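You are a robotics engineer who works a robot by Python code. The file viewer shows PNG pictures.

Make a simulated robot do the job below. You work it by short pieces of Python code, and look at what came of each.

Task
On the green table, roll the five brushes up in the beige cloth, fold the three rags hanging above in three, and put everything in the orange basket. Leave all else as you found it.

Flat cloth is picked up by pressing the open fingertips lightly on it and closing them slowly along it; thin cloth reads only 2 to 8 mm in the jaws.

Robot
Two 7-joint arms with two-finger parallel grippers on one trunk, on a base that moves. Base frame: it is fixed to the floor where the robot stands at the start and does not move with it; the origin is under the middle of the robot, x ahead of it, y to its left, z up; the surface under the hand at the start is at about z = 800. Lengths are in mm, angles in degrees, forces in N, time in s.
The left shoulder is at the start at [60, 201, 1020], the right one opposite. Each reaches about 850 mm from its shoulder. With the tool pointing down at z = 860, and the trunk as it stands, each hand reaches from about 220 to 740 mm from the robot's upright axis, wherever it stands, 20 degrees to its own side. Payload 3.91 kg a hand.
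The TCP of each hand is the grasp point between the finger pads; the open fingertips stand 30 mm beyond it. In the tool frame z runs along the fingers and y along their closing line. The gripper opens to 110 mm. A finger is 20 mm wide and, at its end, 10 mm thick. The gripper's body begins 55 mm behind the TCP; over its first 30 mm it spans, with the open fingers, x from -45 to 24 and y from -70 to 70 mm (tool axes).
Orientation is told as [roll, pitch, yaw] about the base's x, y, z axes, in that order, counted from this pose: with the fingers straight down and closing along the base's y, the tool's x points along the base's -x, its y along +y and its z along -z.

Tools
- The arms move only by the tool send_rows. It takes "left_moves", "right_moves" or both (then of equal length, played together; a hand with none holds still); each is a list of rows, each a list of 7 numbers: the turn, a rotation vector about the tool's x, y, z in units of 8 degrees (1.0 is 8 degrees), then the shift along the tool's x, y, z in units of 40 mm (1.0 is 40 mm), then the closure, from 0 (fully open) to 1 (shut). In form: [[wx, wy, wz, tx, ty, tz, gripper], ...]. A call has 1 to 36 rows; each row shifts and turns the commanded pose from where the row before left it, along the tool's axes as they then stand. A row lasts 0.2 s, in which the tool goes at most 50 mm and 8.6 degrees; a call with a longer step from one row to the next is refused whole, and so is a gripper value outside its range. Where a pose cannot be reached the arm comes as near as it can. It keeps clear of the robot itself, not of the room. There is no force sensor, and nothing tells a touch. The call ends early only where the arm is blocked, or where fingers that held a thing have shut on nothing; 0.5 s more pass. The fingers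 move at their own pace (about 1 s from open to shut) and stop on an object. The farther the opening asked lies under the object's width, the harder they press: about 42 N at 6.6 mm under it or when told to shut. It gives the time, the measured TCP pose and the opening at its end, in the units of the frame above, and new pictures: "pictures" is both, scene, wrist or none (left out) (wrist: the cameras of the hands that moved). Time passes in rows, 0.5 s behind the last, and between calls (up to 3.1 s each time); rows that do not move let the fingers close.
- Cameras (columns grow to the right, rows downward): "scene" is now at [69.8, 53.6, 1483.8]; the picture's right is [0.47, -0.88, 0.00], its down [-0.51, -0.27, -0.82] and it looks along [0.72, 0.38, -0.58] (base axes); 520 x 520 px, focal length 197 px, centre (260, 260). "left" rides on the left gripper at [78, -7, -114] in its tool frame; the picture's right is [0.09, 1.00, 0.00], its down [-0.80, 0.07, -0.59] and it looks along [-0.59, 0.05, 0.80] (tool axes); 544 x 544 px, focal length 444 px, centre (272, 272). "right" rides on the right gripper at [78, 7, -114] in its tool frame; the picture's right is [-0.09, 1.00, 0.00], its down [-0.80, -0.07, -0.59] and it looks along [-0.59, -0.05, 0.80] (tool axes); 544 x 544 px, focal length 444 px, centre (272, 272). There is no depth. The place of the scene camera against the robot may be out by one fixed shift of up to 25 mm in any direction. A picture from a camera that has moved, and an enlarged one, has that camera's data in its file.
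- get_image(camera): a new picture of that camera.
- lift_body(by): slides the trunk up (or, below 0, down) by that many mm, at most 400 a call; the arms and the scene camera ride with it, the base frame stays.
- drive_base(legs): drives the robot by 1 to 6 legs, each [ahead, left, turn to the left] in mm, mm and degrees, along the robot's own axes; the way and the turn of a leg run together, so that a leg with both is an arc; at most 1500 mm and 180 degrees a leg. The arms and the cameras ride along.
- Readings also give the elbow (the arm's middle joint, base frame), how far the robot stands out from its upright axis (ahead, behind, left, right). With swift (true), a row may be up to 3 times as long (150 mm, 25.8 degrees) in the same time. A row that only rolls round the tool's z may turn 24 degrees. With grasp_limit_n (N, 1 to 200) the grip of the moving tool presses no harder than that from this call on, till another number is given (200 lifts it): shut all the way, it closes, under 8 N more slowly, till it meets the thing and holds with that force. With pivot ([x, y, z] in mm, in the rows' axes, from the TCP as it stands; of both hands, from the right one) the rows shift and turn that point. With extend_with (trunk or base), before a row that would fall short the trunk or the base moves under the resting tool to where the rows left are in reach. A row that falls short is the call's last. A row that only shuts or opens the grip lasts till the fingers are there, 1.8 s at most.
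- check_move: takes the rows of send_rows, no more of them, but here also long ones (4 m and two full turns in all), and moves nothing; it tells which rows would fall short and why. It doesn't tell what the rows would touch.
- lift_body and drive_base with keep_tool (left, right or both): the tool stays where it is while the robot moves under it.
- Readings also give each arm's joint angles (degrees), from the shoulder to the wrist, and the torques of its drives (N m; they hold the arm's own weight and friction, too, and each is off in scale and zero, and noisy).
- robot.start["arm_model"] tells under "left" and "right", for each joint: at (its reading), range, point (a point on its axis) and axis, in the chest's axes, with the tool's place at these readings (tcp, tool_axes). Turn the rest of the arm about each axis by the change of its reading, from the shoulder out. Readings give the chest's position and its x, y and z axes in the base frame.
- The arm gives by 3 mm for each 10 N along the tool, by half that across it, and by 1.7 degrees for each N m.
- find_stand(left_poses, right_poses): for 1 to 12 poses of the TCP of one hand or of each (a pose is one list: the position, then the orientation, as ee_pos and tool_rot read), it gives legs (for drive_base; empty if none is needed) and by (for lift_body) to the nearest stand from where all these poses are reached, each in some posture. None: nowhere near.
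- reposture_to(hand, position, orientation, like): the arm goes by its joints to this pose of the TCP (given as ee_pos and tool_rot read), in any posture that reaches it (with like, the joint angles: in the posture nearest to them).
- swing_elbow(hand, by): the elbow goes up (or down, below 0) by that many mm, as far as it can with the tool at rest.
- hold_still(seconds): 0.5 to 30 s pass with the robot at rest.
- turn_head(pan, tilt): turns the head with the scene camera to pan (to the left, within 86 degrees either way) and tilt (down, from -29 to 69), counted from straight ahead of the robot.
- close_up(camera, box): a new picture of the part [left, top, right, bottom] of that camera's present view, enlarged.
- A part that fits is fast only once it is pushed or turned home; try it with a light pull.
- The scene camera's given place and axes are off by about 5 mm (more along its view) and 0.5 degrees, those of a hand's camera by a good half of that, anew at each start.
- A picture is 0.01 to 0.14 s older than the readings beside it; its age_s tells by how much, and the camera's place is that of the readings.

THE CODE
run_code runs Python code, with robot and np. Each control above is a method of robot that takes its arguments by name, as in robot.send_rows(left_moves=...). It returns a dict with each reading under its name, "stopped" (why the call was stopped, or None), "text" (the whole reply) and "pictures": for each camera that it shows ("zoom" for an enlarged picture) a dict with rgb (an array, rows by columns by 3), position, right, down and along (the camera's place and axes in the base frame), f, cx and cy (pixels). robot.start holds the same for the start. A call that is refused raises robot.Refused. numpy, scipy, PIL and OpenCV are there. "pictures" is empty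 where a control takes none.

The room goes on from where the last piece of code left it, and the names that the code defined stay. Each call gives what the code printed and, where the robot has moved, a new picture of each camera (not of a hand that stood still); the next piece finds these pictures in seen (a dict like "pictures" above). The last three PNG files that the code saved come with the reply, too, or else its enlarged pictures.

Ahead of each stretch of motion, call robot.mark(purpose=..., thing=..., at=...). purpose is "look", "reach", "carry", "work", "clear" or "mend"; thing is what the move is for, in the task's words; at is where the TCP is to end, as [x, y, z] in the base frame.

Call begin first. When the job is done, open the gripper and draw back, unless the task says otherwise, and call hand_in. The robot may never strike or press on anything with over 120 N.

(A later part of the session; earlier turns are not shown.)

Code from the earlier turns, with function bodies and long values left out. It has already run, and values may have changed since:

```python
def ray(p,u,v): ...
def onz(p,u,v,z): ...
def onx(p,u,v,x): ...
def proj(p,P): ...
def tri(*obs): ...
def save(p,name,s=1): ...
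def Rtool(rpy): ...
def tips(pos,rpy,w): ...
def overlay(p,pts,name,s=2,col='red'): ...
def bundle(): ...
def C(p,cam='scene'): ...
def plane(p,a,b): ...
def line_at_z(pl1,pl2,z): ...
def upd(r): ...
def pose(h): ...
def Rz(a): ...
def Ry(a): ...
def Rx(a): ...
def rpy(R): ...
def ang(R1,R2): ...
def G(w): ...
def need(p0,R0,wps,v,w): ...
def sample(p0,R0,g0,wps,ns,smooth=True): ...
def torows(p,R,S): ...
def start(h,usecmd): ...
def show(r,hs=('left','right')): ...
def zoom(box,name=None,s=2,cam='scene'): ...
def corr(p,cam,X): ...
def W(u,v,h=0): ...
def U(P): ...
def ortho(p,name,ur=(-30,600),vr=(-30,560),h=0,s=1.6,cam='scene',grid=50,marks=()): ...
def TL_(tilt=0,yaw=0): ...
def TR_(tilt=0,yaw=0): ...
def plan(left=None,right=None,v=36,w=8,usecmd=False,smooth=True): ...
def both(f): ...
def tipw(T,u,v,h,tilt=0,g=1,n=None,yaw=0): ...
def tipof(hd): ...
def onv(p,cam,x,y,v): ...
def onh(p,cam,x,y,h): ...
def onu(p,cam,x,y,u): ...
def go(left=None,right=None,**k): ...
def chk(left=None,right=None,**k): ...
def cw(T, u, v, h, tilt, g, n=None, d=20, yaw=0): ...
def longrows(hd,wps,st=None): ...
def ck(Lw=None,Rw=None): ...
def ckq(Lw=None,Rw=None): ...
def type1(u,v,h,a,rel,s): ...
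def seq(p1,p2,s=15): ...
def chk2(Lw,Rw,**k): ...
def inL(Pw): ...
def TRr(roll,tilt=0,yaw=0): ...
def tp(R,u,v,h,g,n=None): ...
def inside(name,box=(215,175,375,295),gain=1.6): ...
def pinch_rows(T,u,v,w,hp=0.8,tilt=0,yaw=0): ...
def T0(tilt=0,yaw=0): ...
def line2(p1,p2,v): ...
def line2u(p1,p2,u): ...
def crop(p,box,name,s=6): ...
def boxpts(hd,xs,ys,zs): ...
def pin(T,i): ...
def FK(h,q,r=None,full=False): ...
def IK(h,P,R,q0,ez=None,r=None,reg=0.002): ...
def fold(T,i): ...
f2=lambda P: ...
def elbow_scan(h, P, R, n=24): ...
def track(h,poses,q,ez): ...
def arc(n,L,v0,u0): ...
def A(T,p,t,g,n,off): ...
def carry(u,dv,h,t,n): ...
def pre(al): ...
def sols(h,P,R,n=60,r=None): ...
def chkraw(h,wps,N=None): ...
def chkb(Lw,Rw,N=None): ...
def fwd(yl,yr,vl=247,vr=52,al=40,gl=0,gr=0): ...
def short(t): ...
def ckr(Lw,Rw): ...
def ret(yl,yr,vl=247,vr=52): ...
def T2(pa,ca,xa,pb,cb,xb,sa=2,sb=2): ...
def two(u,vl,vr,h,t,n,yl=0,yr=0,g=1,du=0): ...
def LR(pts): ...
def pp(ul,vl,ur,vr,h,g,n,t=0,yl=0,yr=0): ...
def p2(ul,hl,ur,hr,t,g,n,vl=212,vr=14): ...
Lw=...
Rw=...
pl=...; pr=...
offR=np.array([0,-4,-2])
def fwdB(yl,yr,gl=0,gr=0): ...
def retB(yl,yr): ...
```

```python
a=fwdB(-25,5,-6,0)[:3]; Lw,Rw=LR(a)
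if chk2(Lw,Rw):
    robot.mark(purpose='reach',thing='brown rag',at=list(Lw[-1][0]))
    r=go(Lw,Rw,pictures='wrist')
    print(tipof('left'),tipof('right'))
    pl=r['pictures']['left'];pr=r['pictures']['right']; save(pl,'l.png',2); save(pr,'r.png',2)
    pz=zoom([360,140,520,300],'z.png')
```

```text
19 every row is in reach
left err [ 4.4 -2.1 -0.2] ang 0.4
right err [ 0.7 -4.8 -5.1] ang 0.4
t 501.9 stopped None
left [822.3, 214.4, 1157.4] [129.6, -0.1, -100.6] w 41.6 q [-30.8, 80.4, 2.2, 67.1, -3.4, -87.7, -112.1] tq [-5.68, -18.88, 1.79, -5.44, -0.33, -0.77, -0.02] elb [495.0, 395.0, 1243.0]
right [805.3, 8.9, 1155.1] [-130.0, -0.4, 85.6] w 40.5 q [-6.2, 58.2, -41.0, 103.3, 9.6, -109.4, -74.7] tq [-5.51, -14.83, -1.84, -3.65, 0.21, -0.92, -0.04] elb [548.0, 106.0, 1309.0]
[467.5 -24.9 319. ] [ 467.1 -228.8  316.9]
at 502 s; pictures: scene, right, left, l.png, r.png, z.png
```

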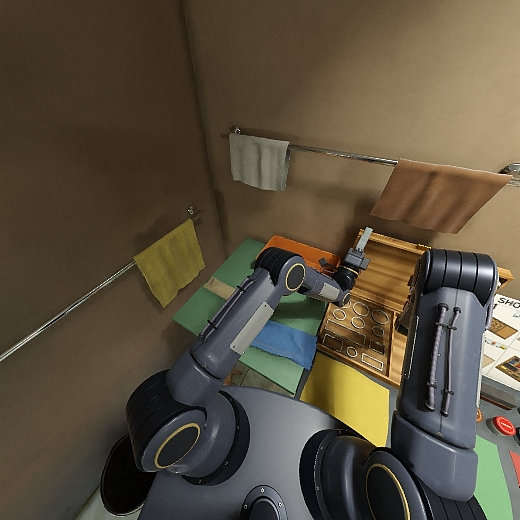

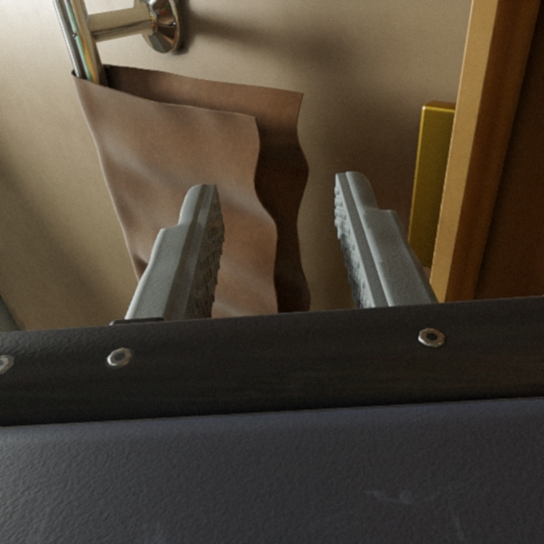

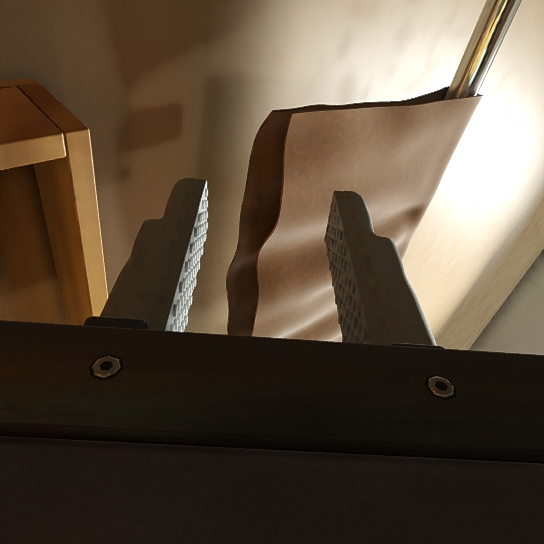

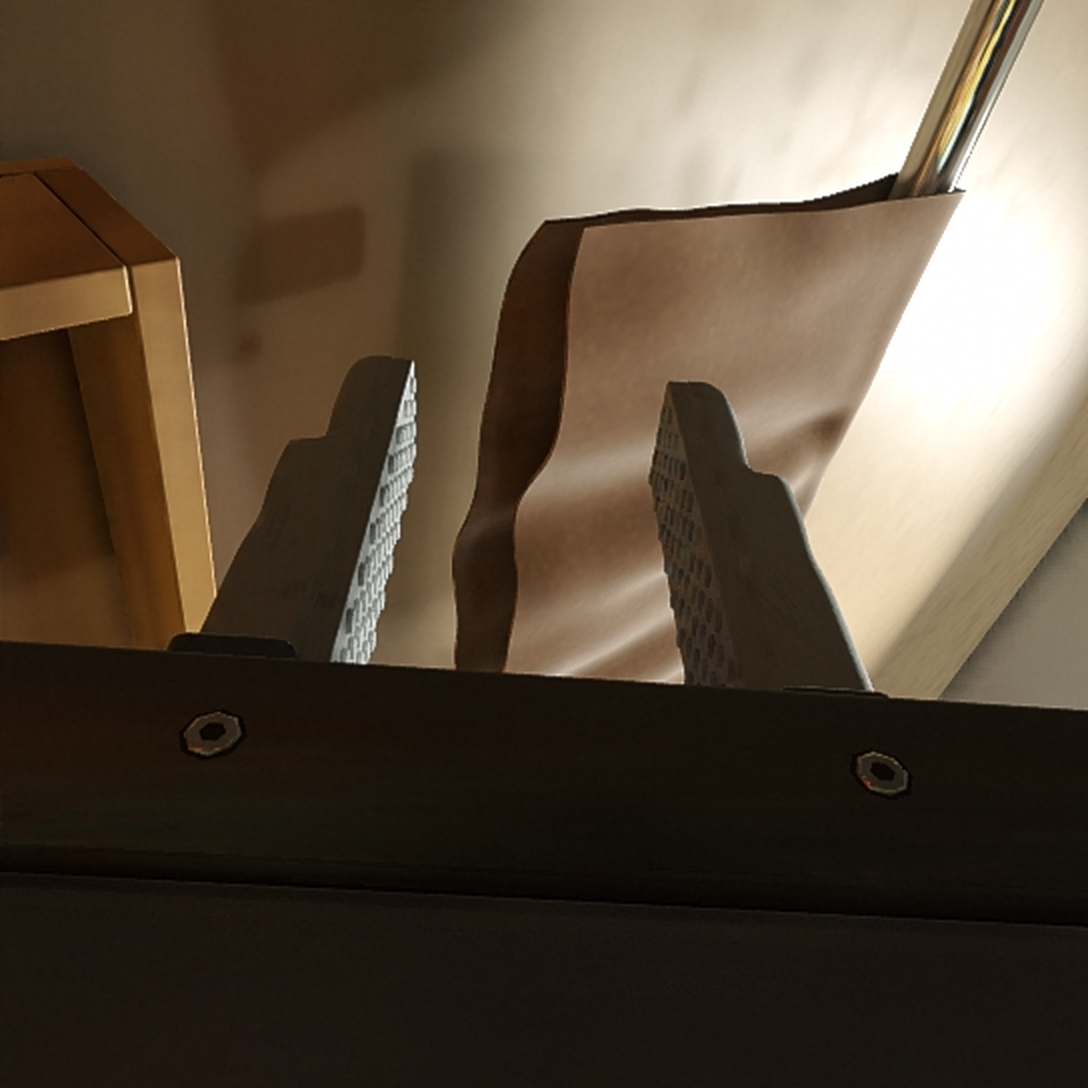

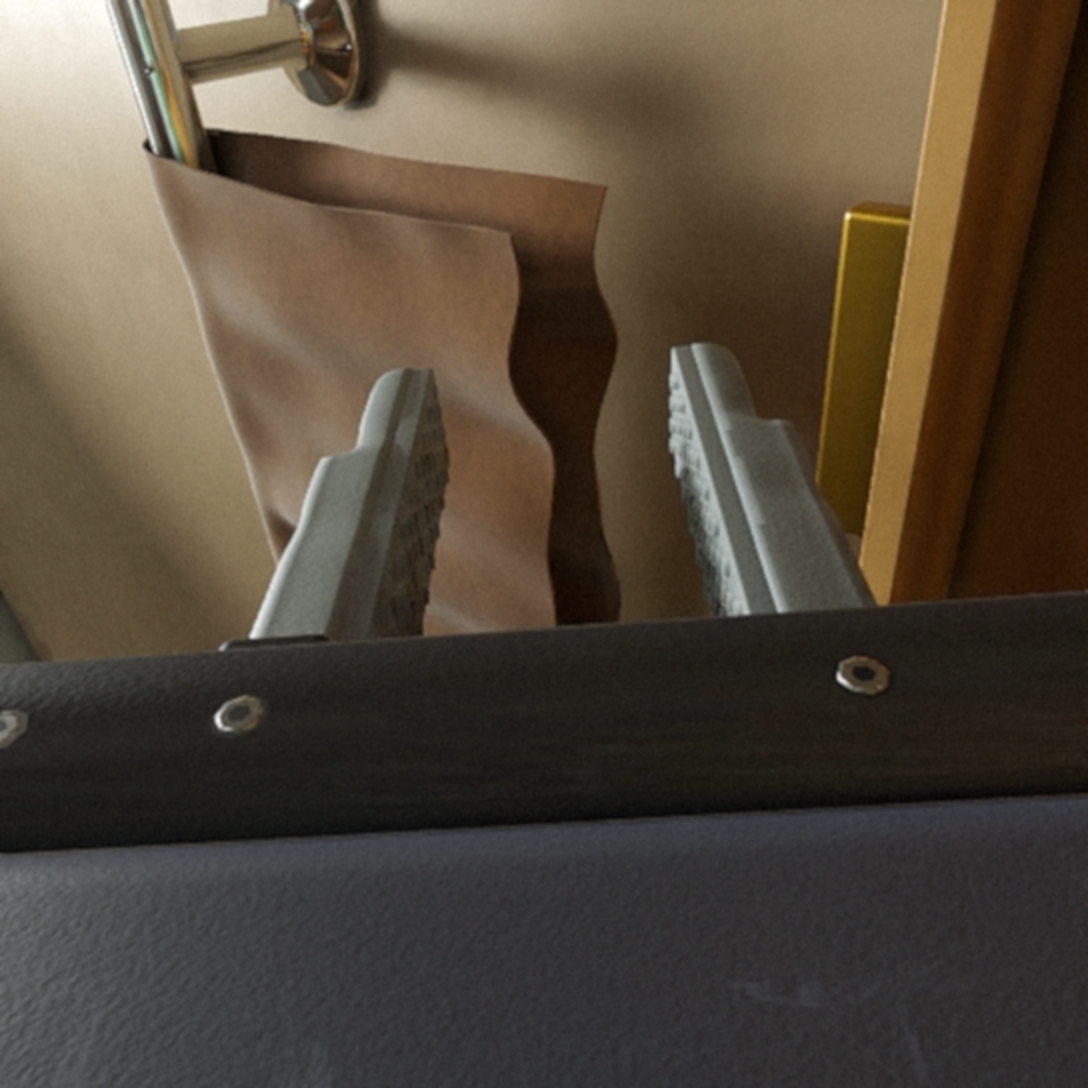

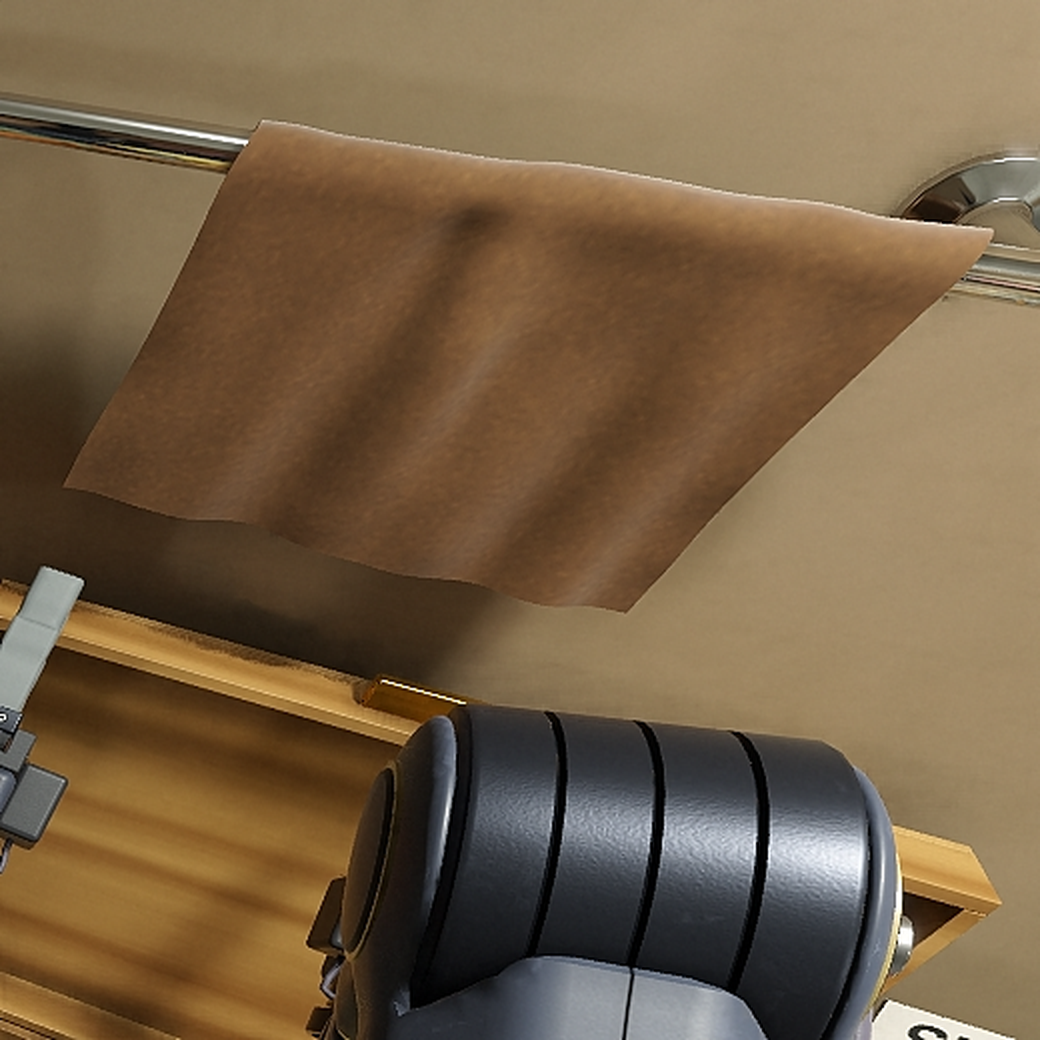

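```python
a,_=T2(pl,'left',(583,228),pz,'scene',(64,486)); b,_=T2(pr,'right',(510,233),pz,'scene',(627,612))
print('L front',T2(pl,'left',(583,228),pz,'scene',(64,486)))
print('R front',T2(pr,'right',(510,233),pz,'scene',(627,612)))
for p in [(583,228),(574,270),(569,320),(566,380),(545,221),(515,265),(501,320),(492,380)]:
    print('L',p,np.round(onh(pl,'left',p[0]/2,p[1]/2,a[2]),1))
for p in [(510,233),(519,270),(518,310),(510,360),(606,186),(597,235),(600,285),(615,335)]:
    print('R',p,np.round(onh(pr,'right',p[0]/2,p[1]/2,b[2]),1))
print('lid',T2(pr,'right',(847,211),pz,'scene',(465,702)))
```

```text
L front (array([503.4,  -9.5, 353.8]), [0.5, 0.5])
R front (array([ 507.7, -242.6,  360.3]), [0.4, 0.4])
L (583, 228) [503.4  -9.  353.8]
L (574, 270) [503.7 -18.3 353.8]
L (569, 320) [502.3 -29.4 353.8]
L (566, 380) [499.5 -43.2 353.8]
L (545, 221) [515.2 -12.3 353.8]
L (515, 265) [522.9 -25.8 353.8]
L (501, 320) [525.1 -40.9 353.8]
L (492, 380) [525.4 -58.  353.8]
R (510, 233) [ 507.4 -243.1  360.3]
R (519, 270) [ 508.9 -234.2  360.3]
R (518, 310) [ 507.  -225.3  360.3]
R (510, 360) [ 502.2 -214.5  360.3]
R (606, 186) [ 543.4 -243.9  360.3]
R (597, 235) [ 538.6 -233.3  360.3]
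R (600, 285) [ 538.6 -220.4  360.3]
R (615, 335) [ 543.8 -204.6  360.3]
lid (array([ 533.9, -235.8,  286.8]), [13.8, 13.8])
at 502 s; pictures: none, as the robot has not moved
```

```python
offL=np.array([4.6,-1.8,-0.3]); offR=np.array([1.0,-4.8,-5.0])
def p3(L,R,t,g,n,yl=0,yr=0):
    return tipw(TL_,*(np.array(L,float)-offL),t,g,n,yl),tipw(TR_,*(np.array(R,float)-offR),t,g,n,yr)
pts=[p3((498,-25,348),(501,-227,353),-130,G(40),2,-4),p3((503,-25,362),(507,-227,368),-130,G(38),1,-3),p3((503,-25,375),(507,-227,381),-130,G(34),2,-3),p3((503,-25,374),(507,-227,380),-130,G(16),2,-3),p3((502,-25,373),(506,-227,379),-130,1,1,-3)]
Lw,Rw=LR(pts)
if chk2(Lw,Rw):
    robot.mark(purpose='reach',thing='brown rag',at=list(Lw[-1][0]))
    r=go(Lw,Rw,pictures='wrist',grasp_limit_n=20)
    print(tipof('left'),tipof('right'))
    pl=r['pictures']['left'];pr=r['pictures']['right']; save(pl,'l.png',2); save(pr,'r.png',2)
    pz=zoom([360,140,520,300],'z.png')
```

```text
8 every row is in reach
left err [ 4.8 -1.3  0.3] ang 0.3
right err [ 0.2 -4.5 -5.1] ang 0.6
t 505.3 stopped None
left [857.0, 211.2, 1211.8] [129.7, 0.1, -97.7] w 1.8 q [-32.2, 78.8, 2.5, 57.9, -0.3, -77.9, -115.2] tq [-5.97, -20.25, 1.95, -6.03, -0.26, -0.74, 0.0] elb [490.0, 392.0, 1253.0]
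right [843.8, 7.9, 1217.1] [-129.7, -0.4, 85.7] w 9.9 q [-9.9, 51.9, -43.6, 97.5, 7.0, -96.7, -76.4] tq [-5.53, -14.91, -1.66, -4.86, 0.22, -0.83, -0.04] elb [524.0, 105.0, 1343.0]
[502.4 -24.2 373.5] [ 505.6 -226.6  378.8]
at 506 s; pictures: scene, right, left, l.png, r.png, z.png
```

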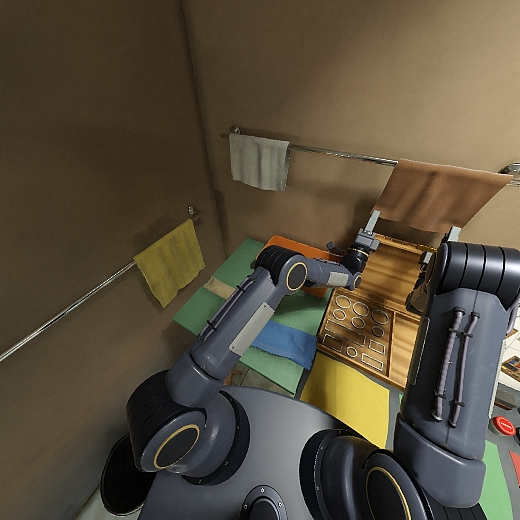

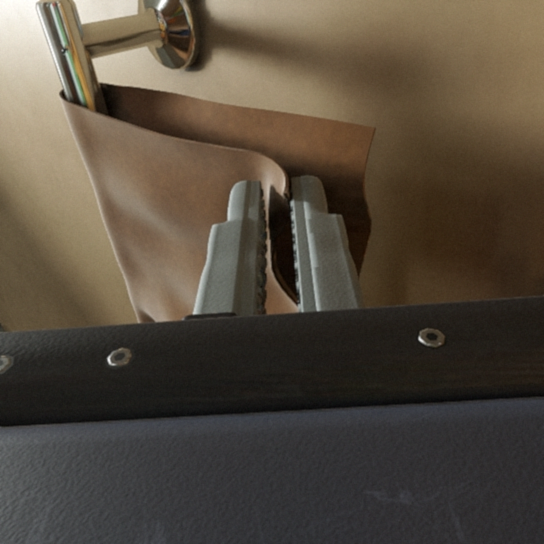

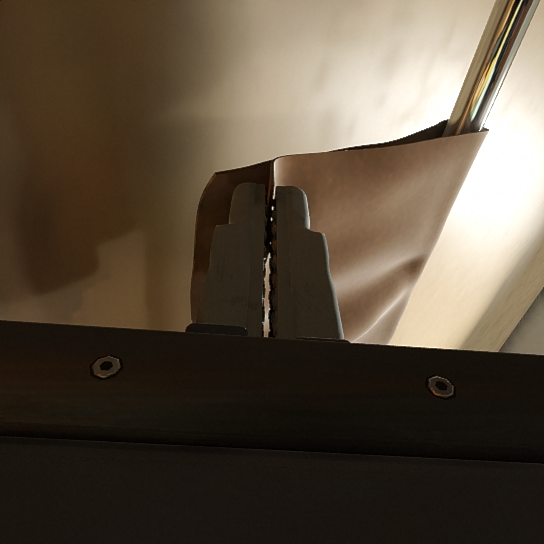

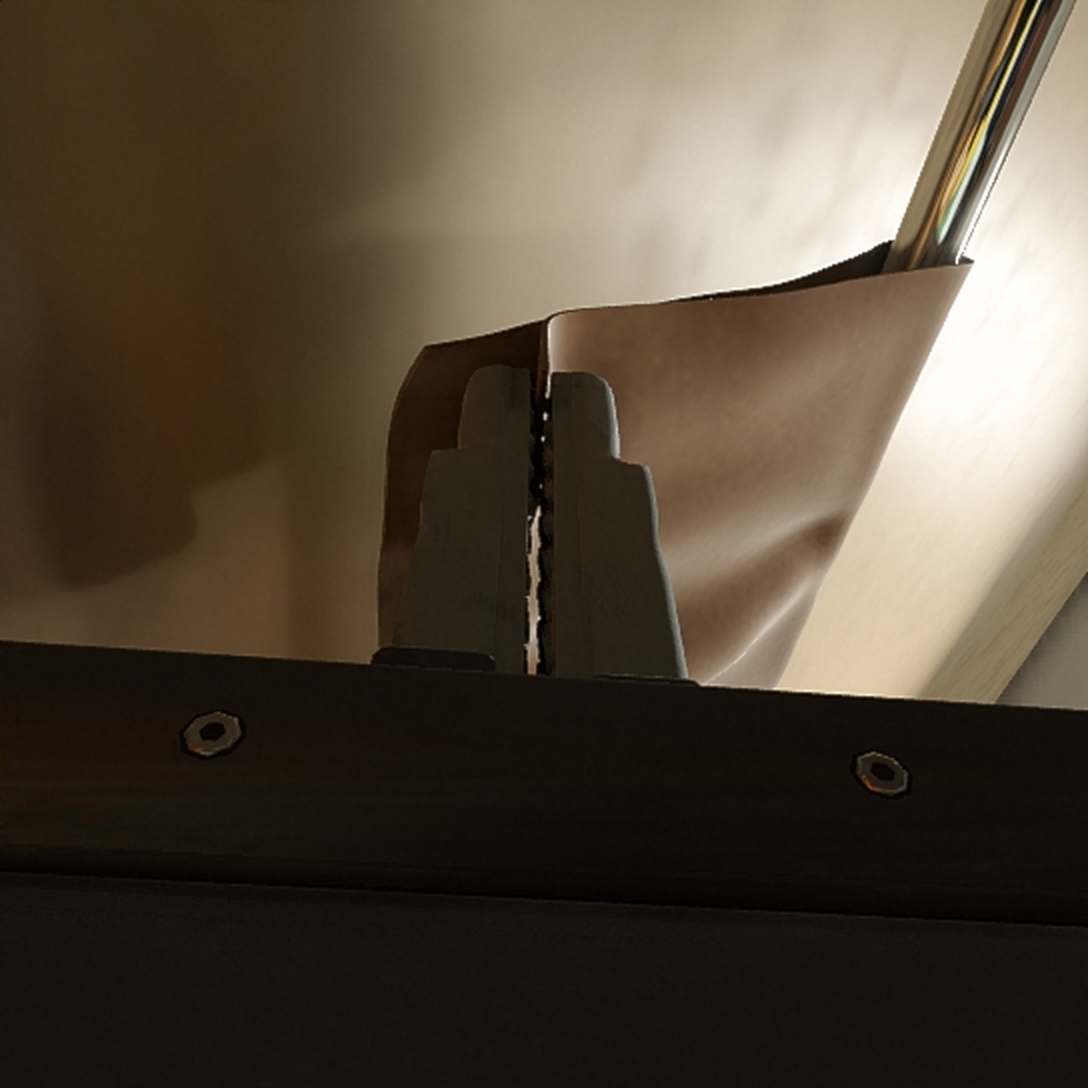

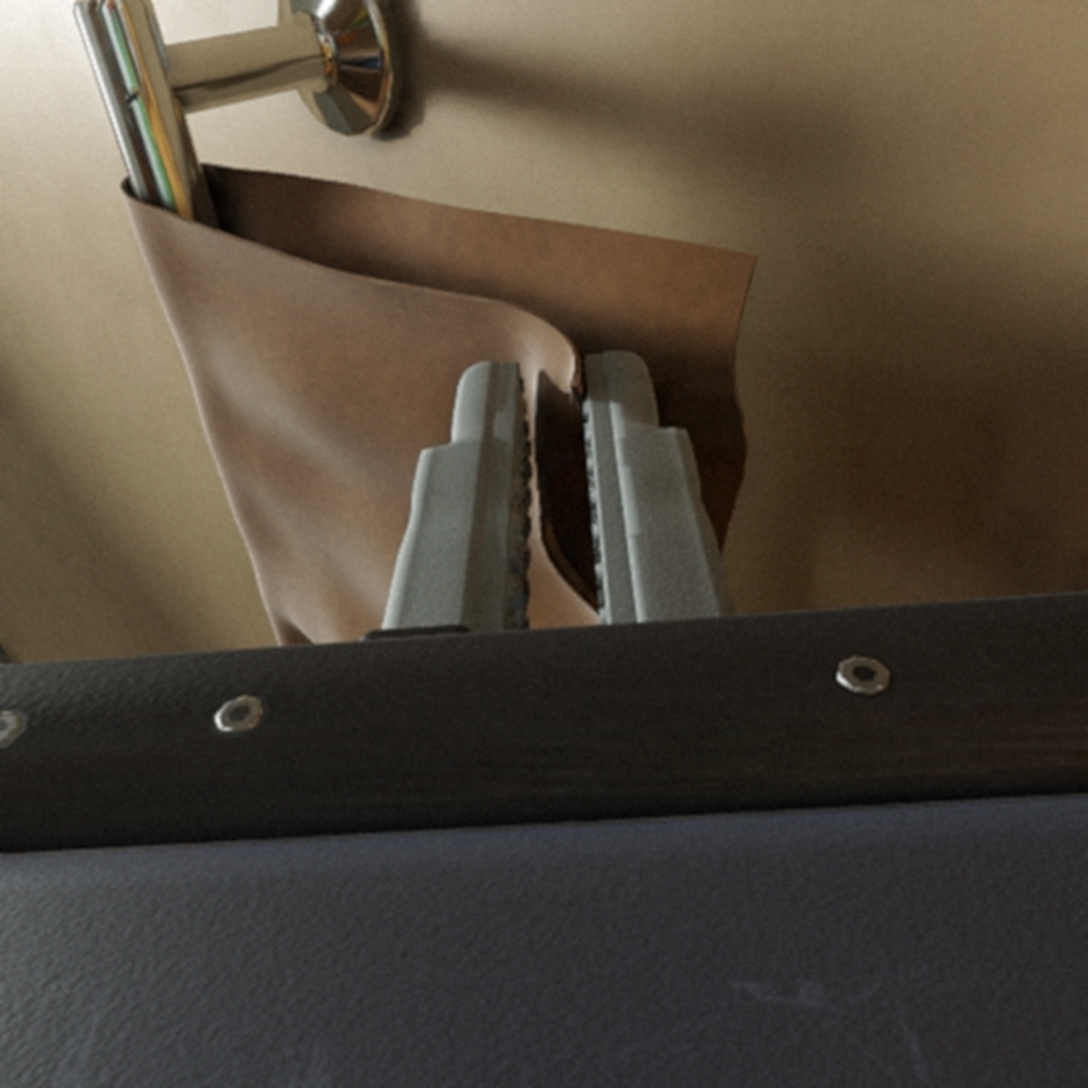

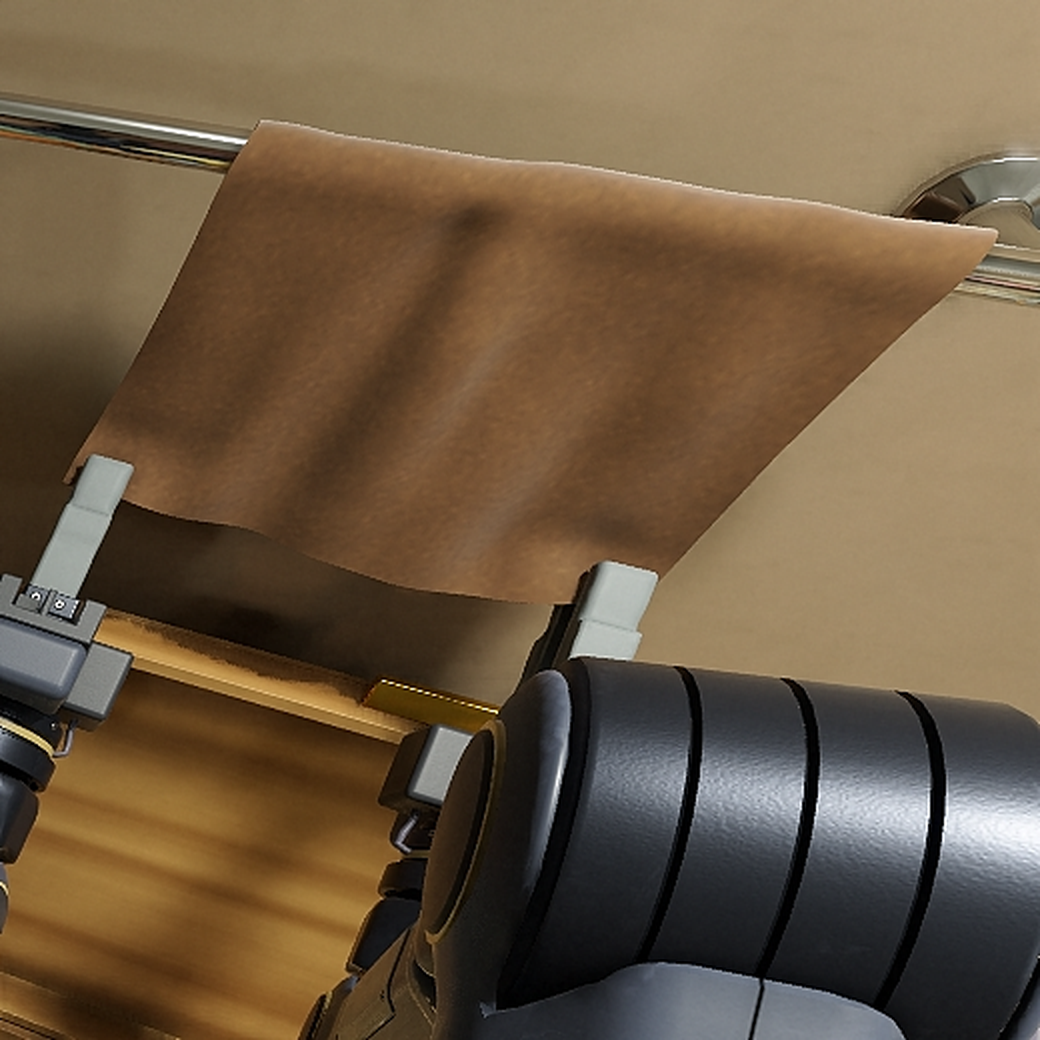

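```python
r=robot.send_rows(left_moves=[[0,0,0,0,0,0,1]],right_moves=[[0,0,0,0,0,0,1]],pictures='wrist'); upd(r)
print(r['left_width'],r['right_width'],r['time'])
pr=r['pictures']['right']; save(pr,'r.png',2)
```

```text
2.1 9.2 506.7
at 507 s; pictures: scene, r.png
```

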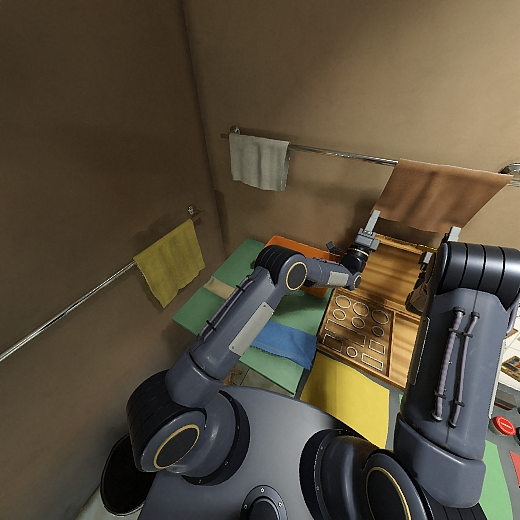

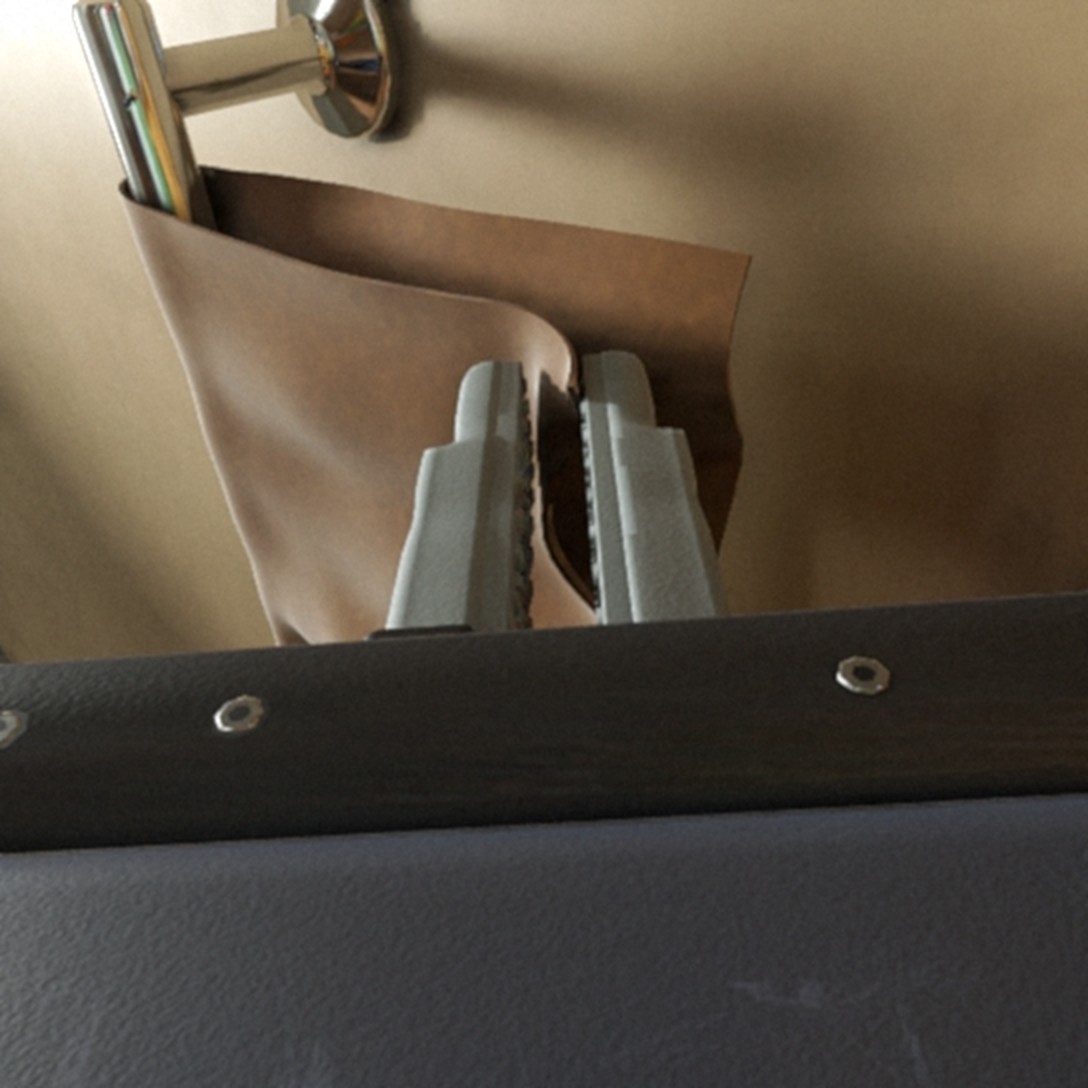

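```python
offL=np.array([4.2,-1.6,1.0]); offR=np.array([0.2,-4.8,-3.5])
pts=[two(475,-24,-228,386,-122,3,-8,2),two(420,-22,-226,412,-102,3,-22,4)]
rest=[two(340,-10,-214,452,-78,4,-24,4),two(250,20,-186,465,-55,5,-18,4),two(285,160,-52,440,-40,6,-8,4),two(335,242,27,360,-28,5),two(228,242,27,240,-10,4)]
print(ckr(*LR(pts+rest)))
Lw,Rw=LR(pts)
if chk2(Lw,Rw):
    robot.mark(purpose='carry',thing='brown rag',at=list(rest[-2][0][0]))
    r=go(Lw,Rw,pictures='wrist',grasp_limit_n=30)
    print(tipof('left'),tipof('right'))
    pl=r['pictures']['left'];pr=r['pictures']['right']
```

```text
(31, 'every row is in reach')
6 every row is in reach
left err [ 4.7 -1.5  0.9] ang 0.4
right err [ 0.3 -5.4 -5. ] ang 0.6
t 509.4 stopped None
left [772.3, 230.5, 1263.2] [101.7, -0.3, -116.6] w 1.8 q [-29.2, 44.7, 7.1, 94.2, -5.8, -47.9, -106.7] tq [-4.62, -13.98, 2.58, -6.35, -0.23, -1.11, -0.03] elb [397.0, 493.0, 1397.0]
right [752.7, 13.3, 1261.8] [-101.9, -0.6, 89.5] w 2.1 q [-34.8, 15.2, -58.6, 123.3, -13.8, -61.0, -85.8] tq [-2.85, -4.17, 0.58, -6.19, 0.07, -1.23, -0.03] elb [345.0, 36.0, 1455.0]
[420.7 -21.5 411.8] [ 420.6 -226.5  410.5]
at 509 s; pictures: scene, right, left
```

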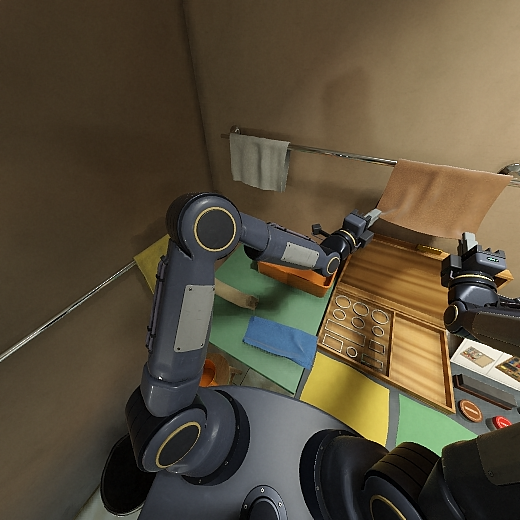

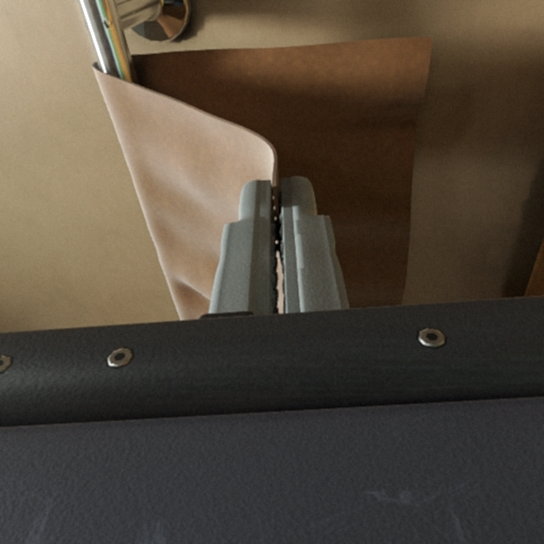

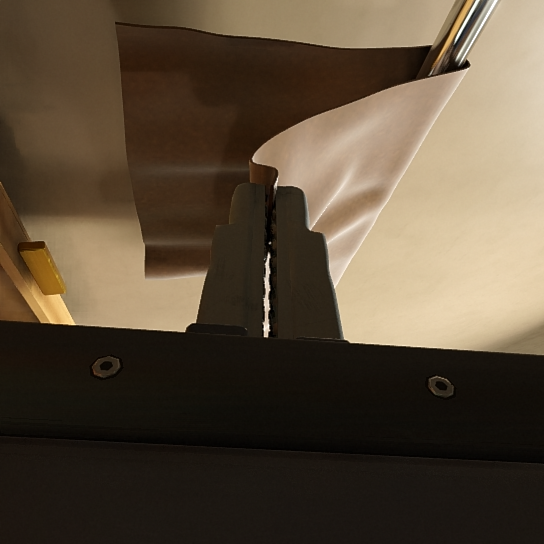

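```python
pts=[two(340,-12,-216,452,-78,4,-24,4),two(245,10,-196,468,-55,5,-18,4),two(262,130,-80,455,-44,5,-9,4),two(300,240,27,420,-34,5,-2,3)]
print(ckr(*LR(pts+[two(338,242,27,352,-24,3),two(228,242,27,240,-10,4),two(340,242,27,110,-10,5)])))
Lw,Rw=LR(pts)
if chk2(Lw,Rw):
    robot.mark(purpose='carry',thing='brown rag',at=list(Lw[-1][0]))
    r=go(Lw,Rw,pictures='wrist')
    print(tipof('left'),tipof('right'))
    pl=r['pictures']['left'];pr=r['pictures']['right']
    pz=zoom([230,180,380,330],'z.png')
```

```text
(32, 'every row is in reach')
19 every row is in reach
left err [ 4.9 -1.6  1.7] ang 0.1
right err [ 0.5 -5.7 -3.2] ang 0.2
t 516.0 stopped None
left [683.5, 489.9, 1303.1] [33.9, -0.1, -96.6] w 1.8 q [-68.4, 32.1, -73.9, 76.0, 22.7, 61.2, -111.8] tq [-3.47, -5.79, -1.54, -7.55, 0.17, -0.58, -0.01] elb [264.0, 436.0, 1457.0]
right [666.1, 274.9, 1302.7] [-34.1, -0.2, 88.3] w 2.1 q [91.9, -44.8, 87.7, 83.2, 18.1, 63.0, -77.5] tq [-3.03, 6.57, -3.19, -7.15, -0.14, -0.65, -0.04] elb [244.0, 226.0, 1438.0]
[300.8 240.3 420.7] [300.8  26.2 420.4]
at 516 s; pictures: scene, right, left, z.png
```

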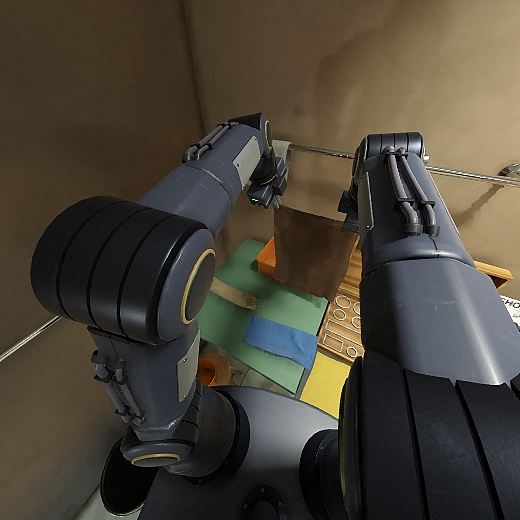

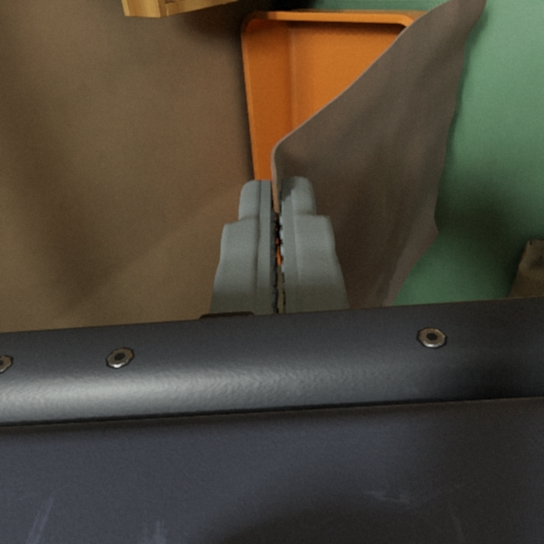

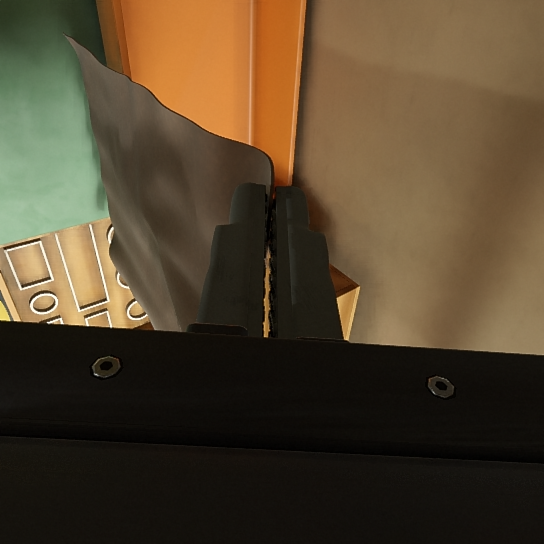

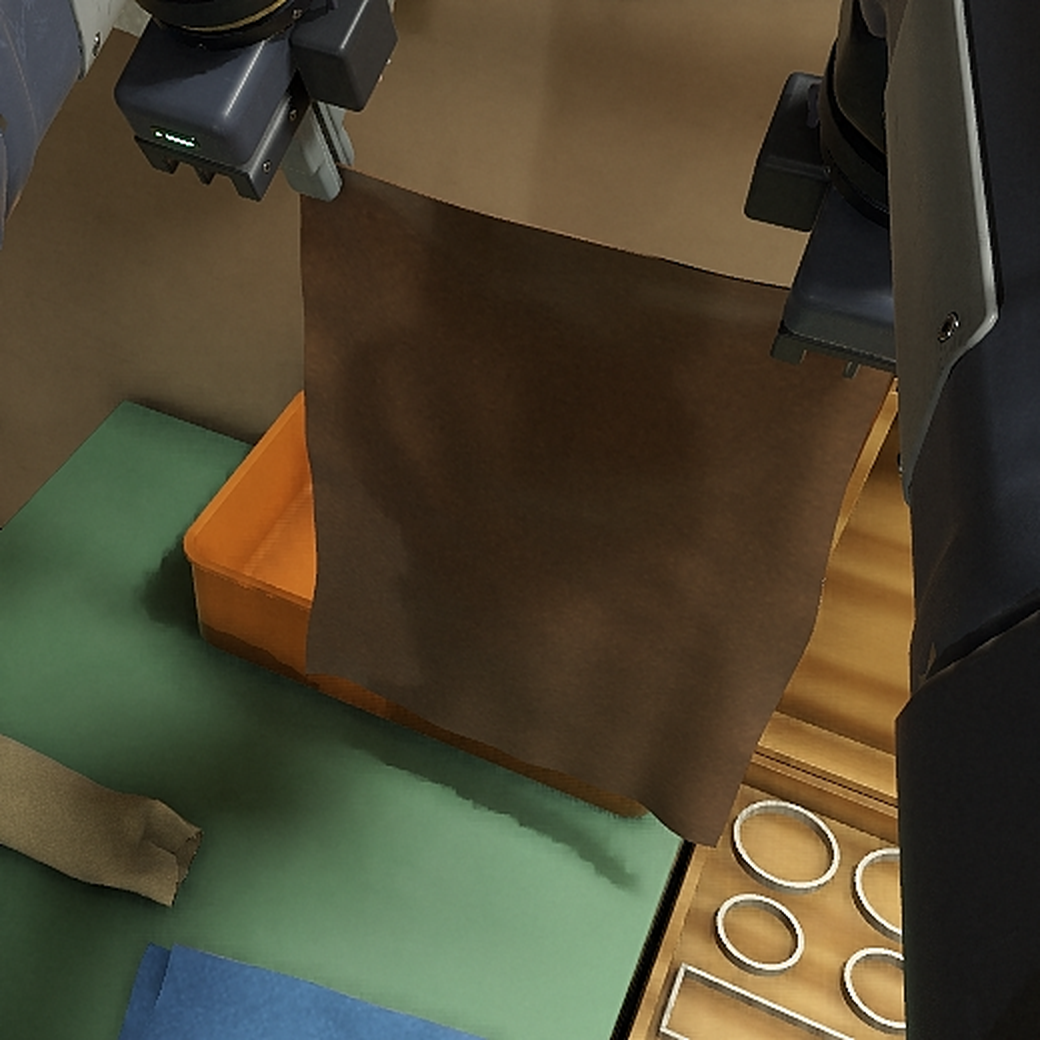

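```python
pl=robot.get_image(camera='left')['pictures']['left']; pr=robot.get_image(camera='right')['pictures']['right']
print('BL',T2(pl,'left',(64,34),pz,'scene',(307,672),1,2), T2(pr,'right',(438,229),pz,'scene',(307,672),1,2))
print('BR',T2(pl,'left',(110,252),pz,'scene',(716,846),1,2), T2(pr,'right',(486,0),pz,'scene',(716,846),1,2))
for u in (295,305,315): print(u,[np.round(onu(pz,'scene',x/2,y/2,u),1).tolist() for x,y in [(307,672),(716,846),(520,755)]])
save(pl,'l.png',2); save(pr,'r.png',2)
```

```text
BL (array([315.2, 235.5,  82. ]), [1.6, 1.6]) (array([314.6, 232.7,  82.7]), [1.7, 1.7])
BR (array([323.1,  -7.4,  67.7]), [5.8, 5.8]) (array([308.3,  -2.5,  98.6]), [7.2, 7.2])
295 [[295.0, 225.3, 109.6], [295.0, -8.4, 111.4], [295.0, 98.1, 116.7]]
305 [[305.0, 229.6, 96.8], [305.0, -9.2, 98.7], [305.0, 99.7, 104.0]]
315 [[315.0, 233.9, 83.9], [315.0, -9.9, 85.9], [315.0, 101.2, 91.3]]
at 519 s; pictures: l.png, r.png
```

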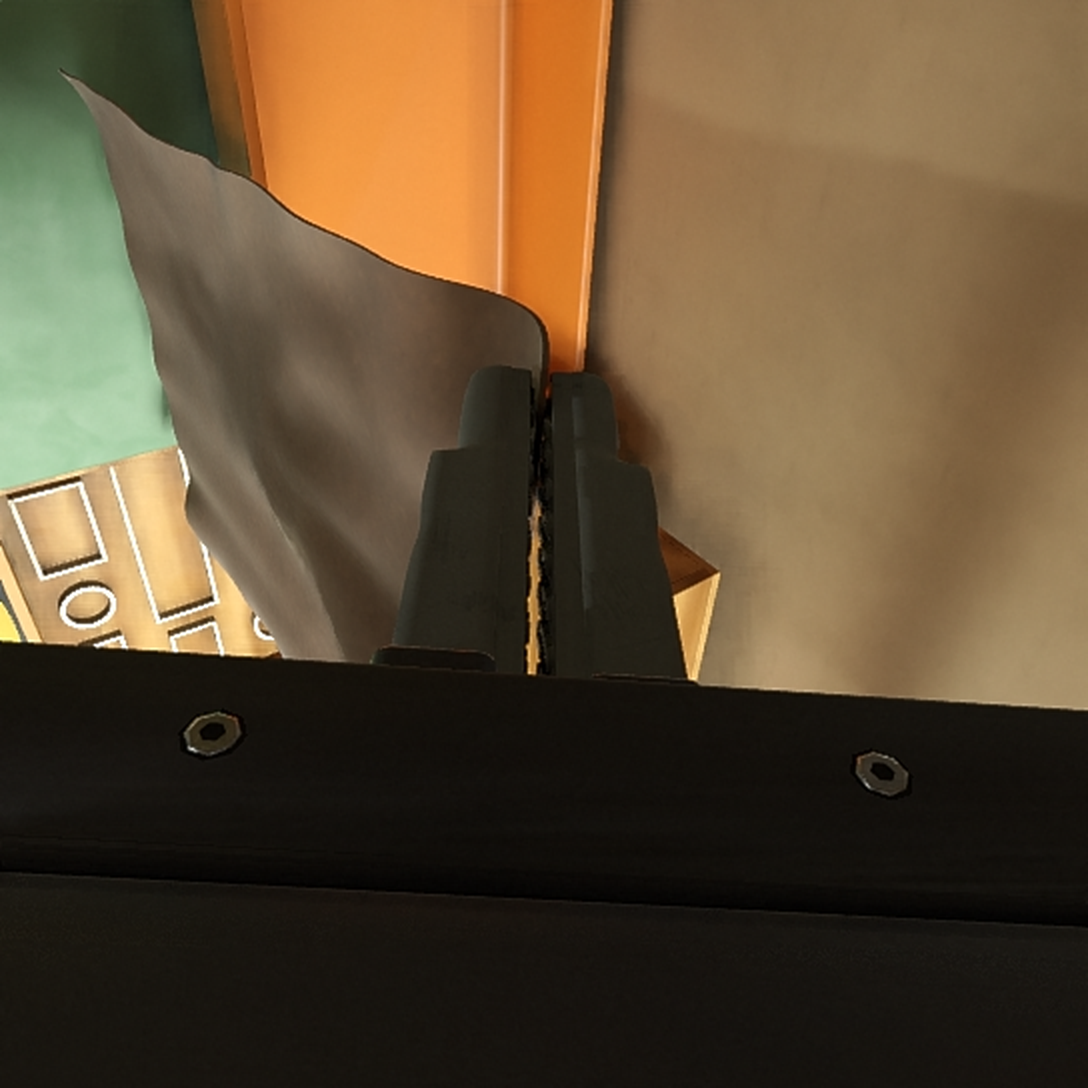

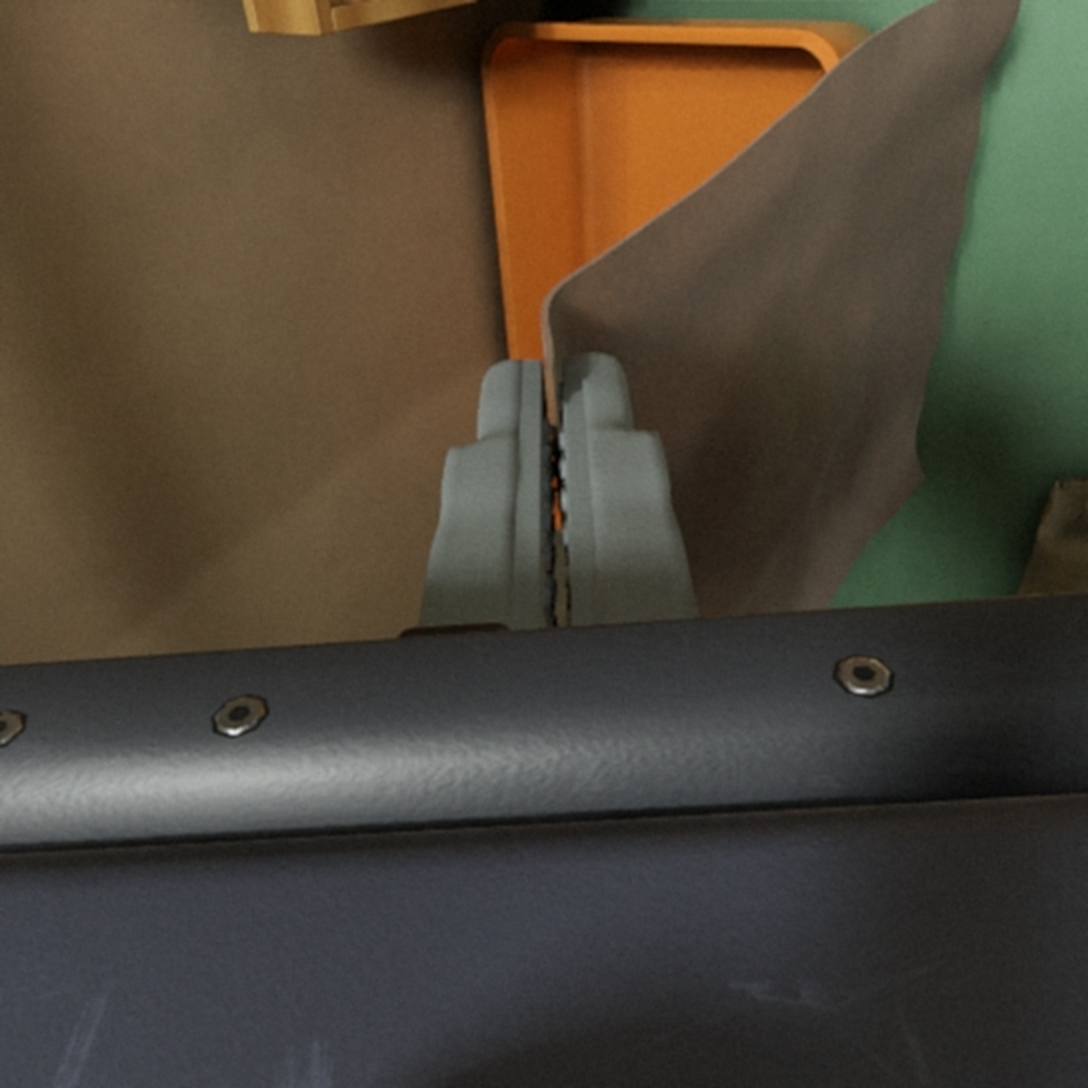

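```python
offL=np.array([4.2,-1.6,1.8]); offR=np.array([0.2,-5,-2.8])
ph1=[two(326,253,39,380,-26,2),two(338,256,42,342,-20,2),two(320,256,42,326,-17,2),two(232,253,39,240,-6,4)]
ph2=[two(236,252,38,224,-3,1),two(341,247,33,124,0,5)]
ph3=[two(338,247,33,108,-4,1),two(312,244,30,88,-14,2),two(276,242,28,58,-28,2),two(255,242,28,32,-38,2),two(248,242,28,17,-42,2)]
print(ckr(*LR(ph1+ph2+ph3)))
Lw,Rw=LR(ph1)
if chk2(Lw,Rw):
    robot.mark(purpose='work',thing='brown rag',at=list(Lw[-1][0]))
    r=go(Lw,Rw,pictures='wrist')
    print(tipof('left'),tipof('right'))
    pl=r['pictures']['left'];pr=r['pictures']['right']; save(pl,'l.png',2); save(pr,'r.png',2)
    pz=zoom([240,230,360,350],'z.png')
```

```text
(25, 'every row is in reach')
10 every row is in reach
left err [ 3.3 -1.5  2.4] ang 0.3
right err [-0.2 -4.7 -2.7] ang 0.3
t 521.5 stopped None
left [628.7, 506.8, 1127.9] [5.7, 0.0, -94.5] w 1.8 q [-57.8, 43.3, -68.3, 88.6, 23.2, 66.7, -115.5] tq [-3.52, -8.5, -2.1, -6.13, 0.0, -0.08, 0.01] elb [328.0, 406.0, 1429.0]
right [612.3, 293.3, 1127.4] [-6.1, -0.2, 85.2] w 2.1 q [103.9, -49.5, 104.8, 95.6, 27.6, 67.1, -77.0] tq [-2.82, 9.32, -2.96, -6.49, -0.08, 0.0, -0.06] elb [293.0, 253.0, 1423.0]
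[231.1 253.4 240.5] [232.1  39.4 240.1]
at 523 s; pictures: scene, right, left, l.png, r.png, z.png
```

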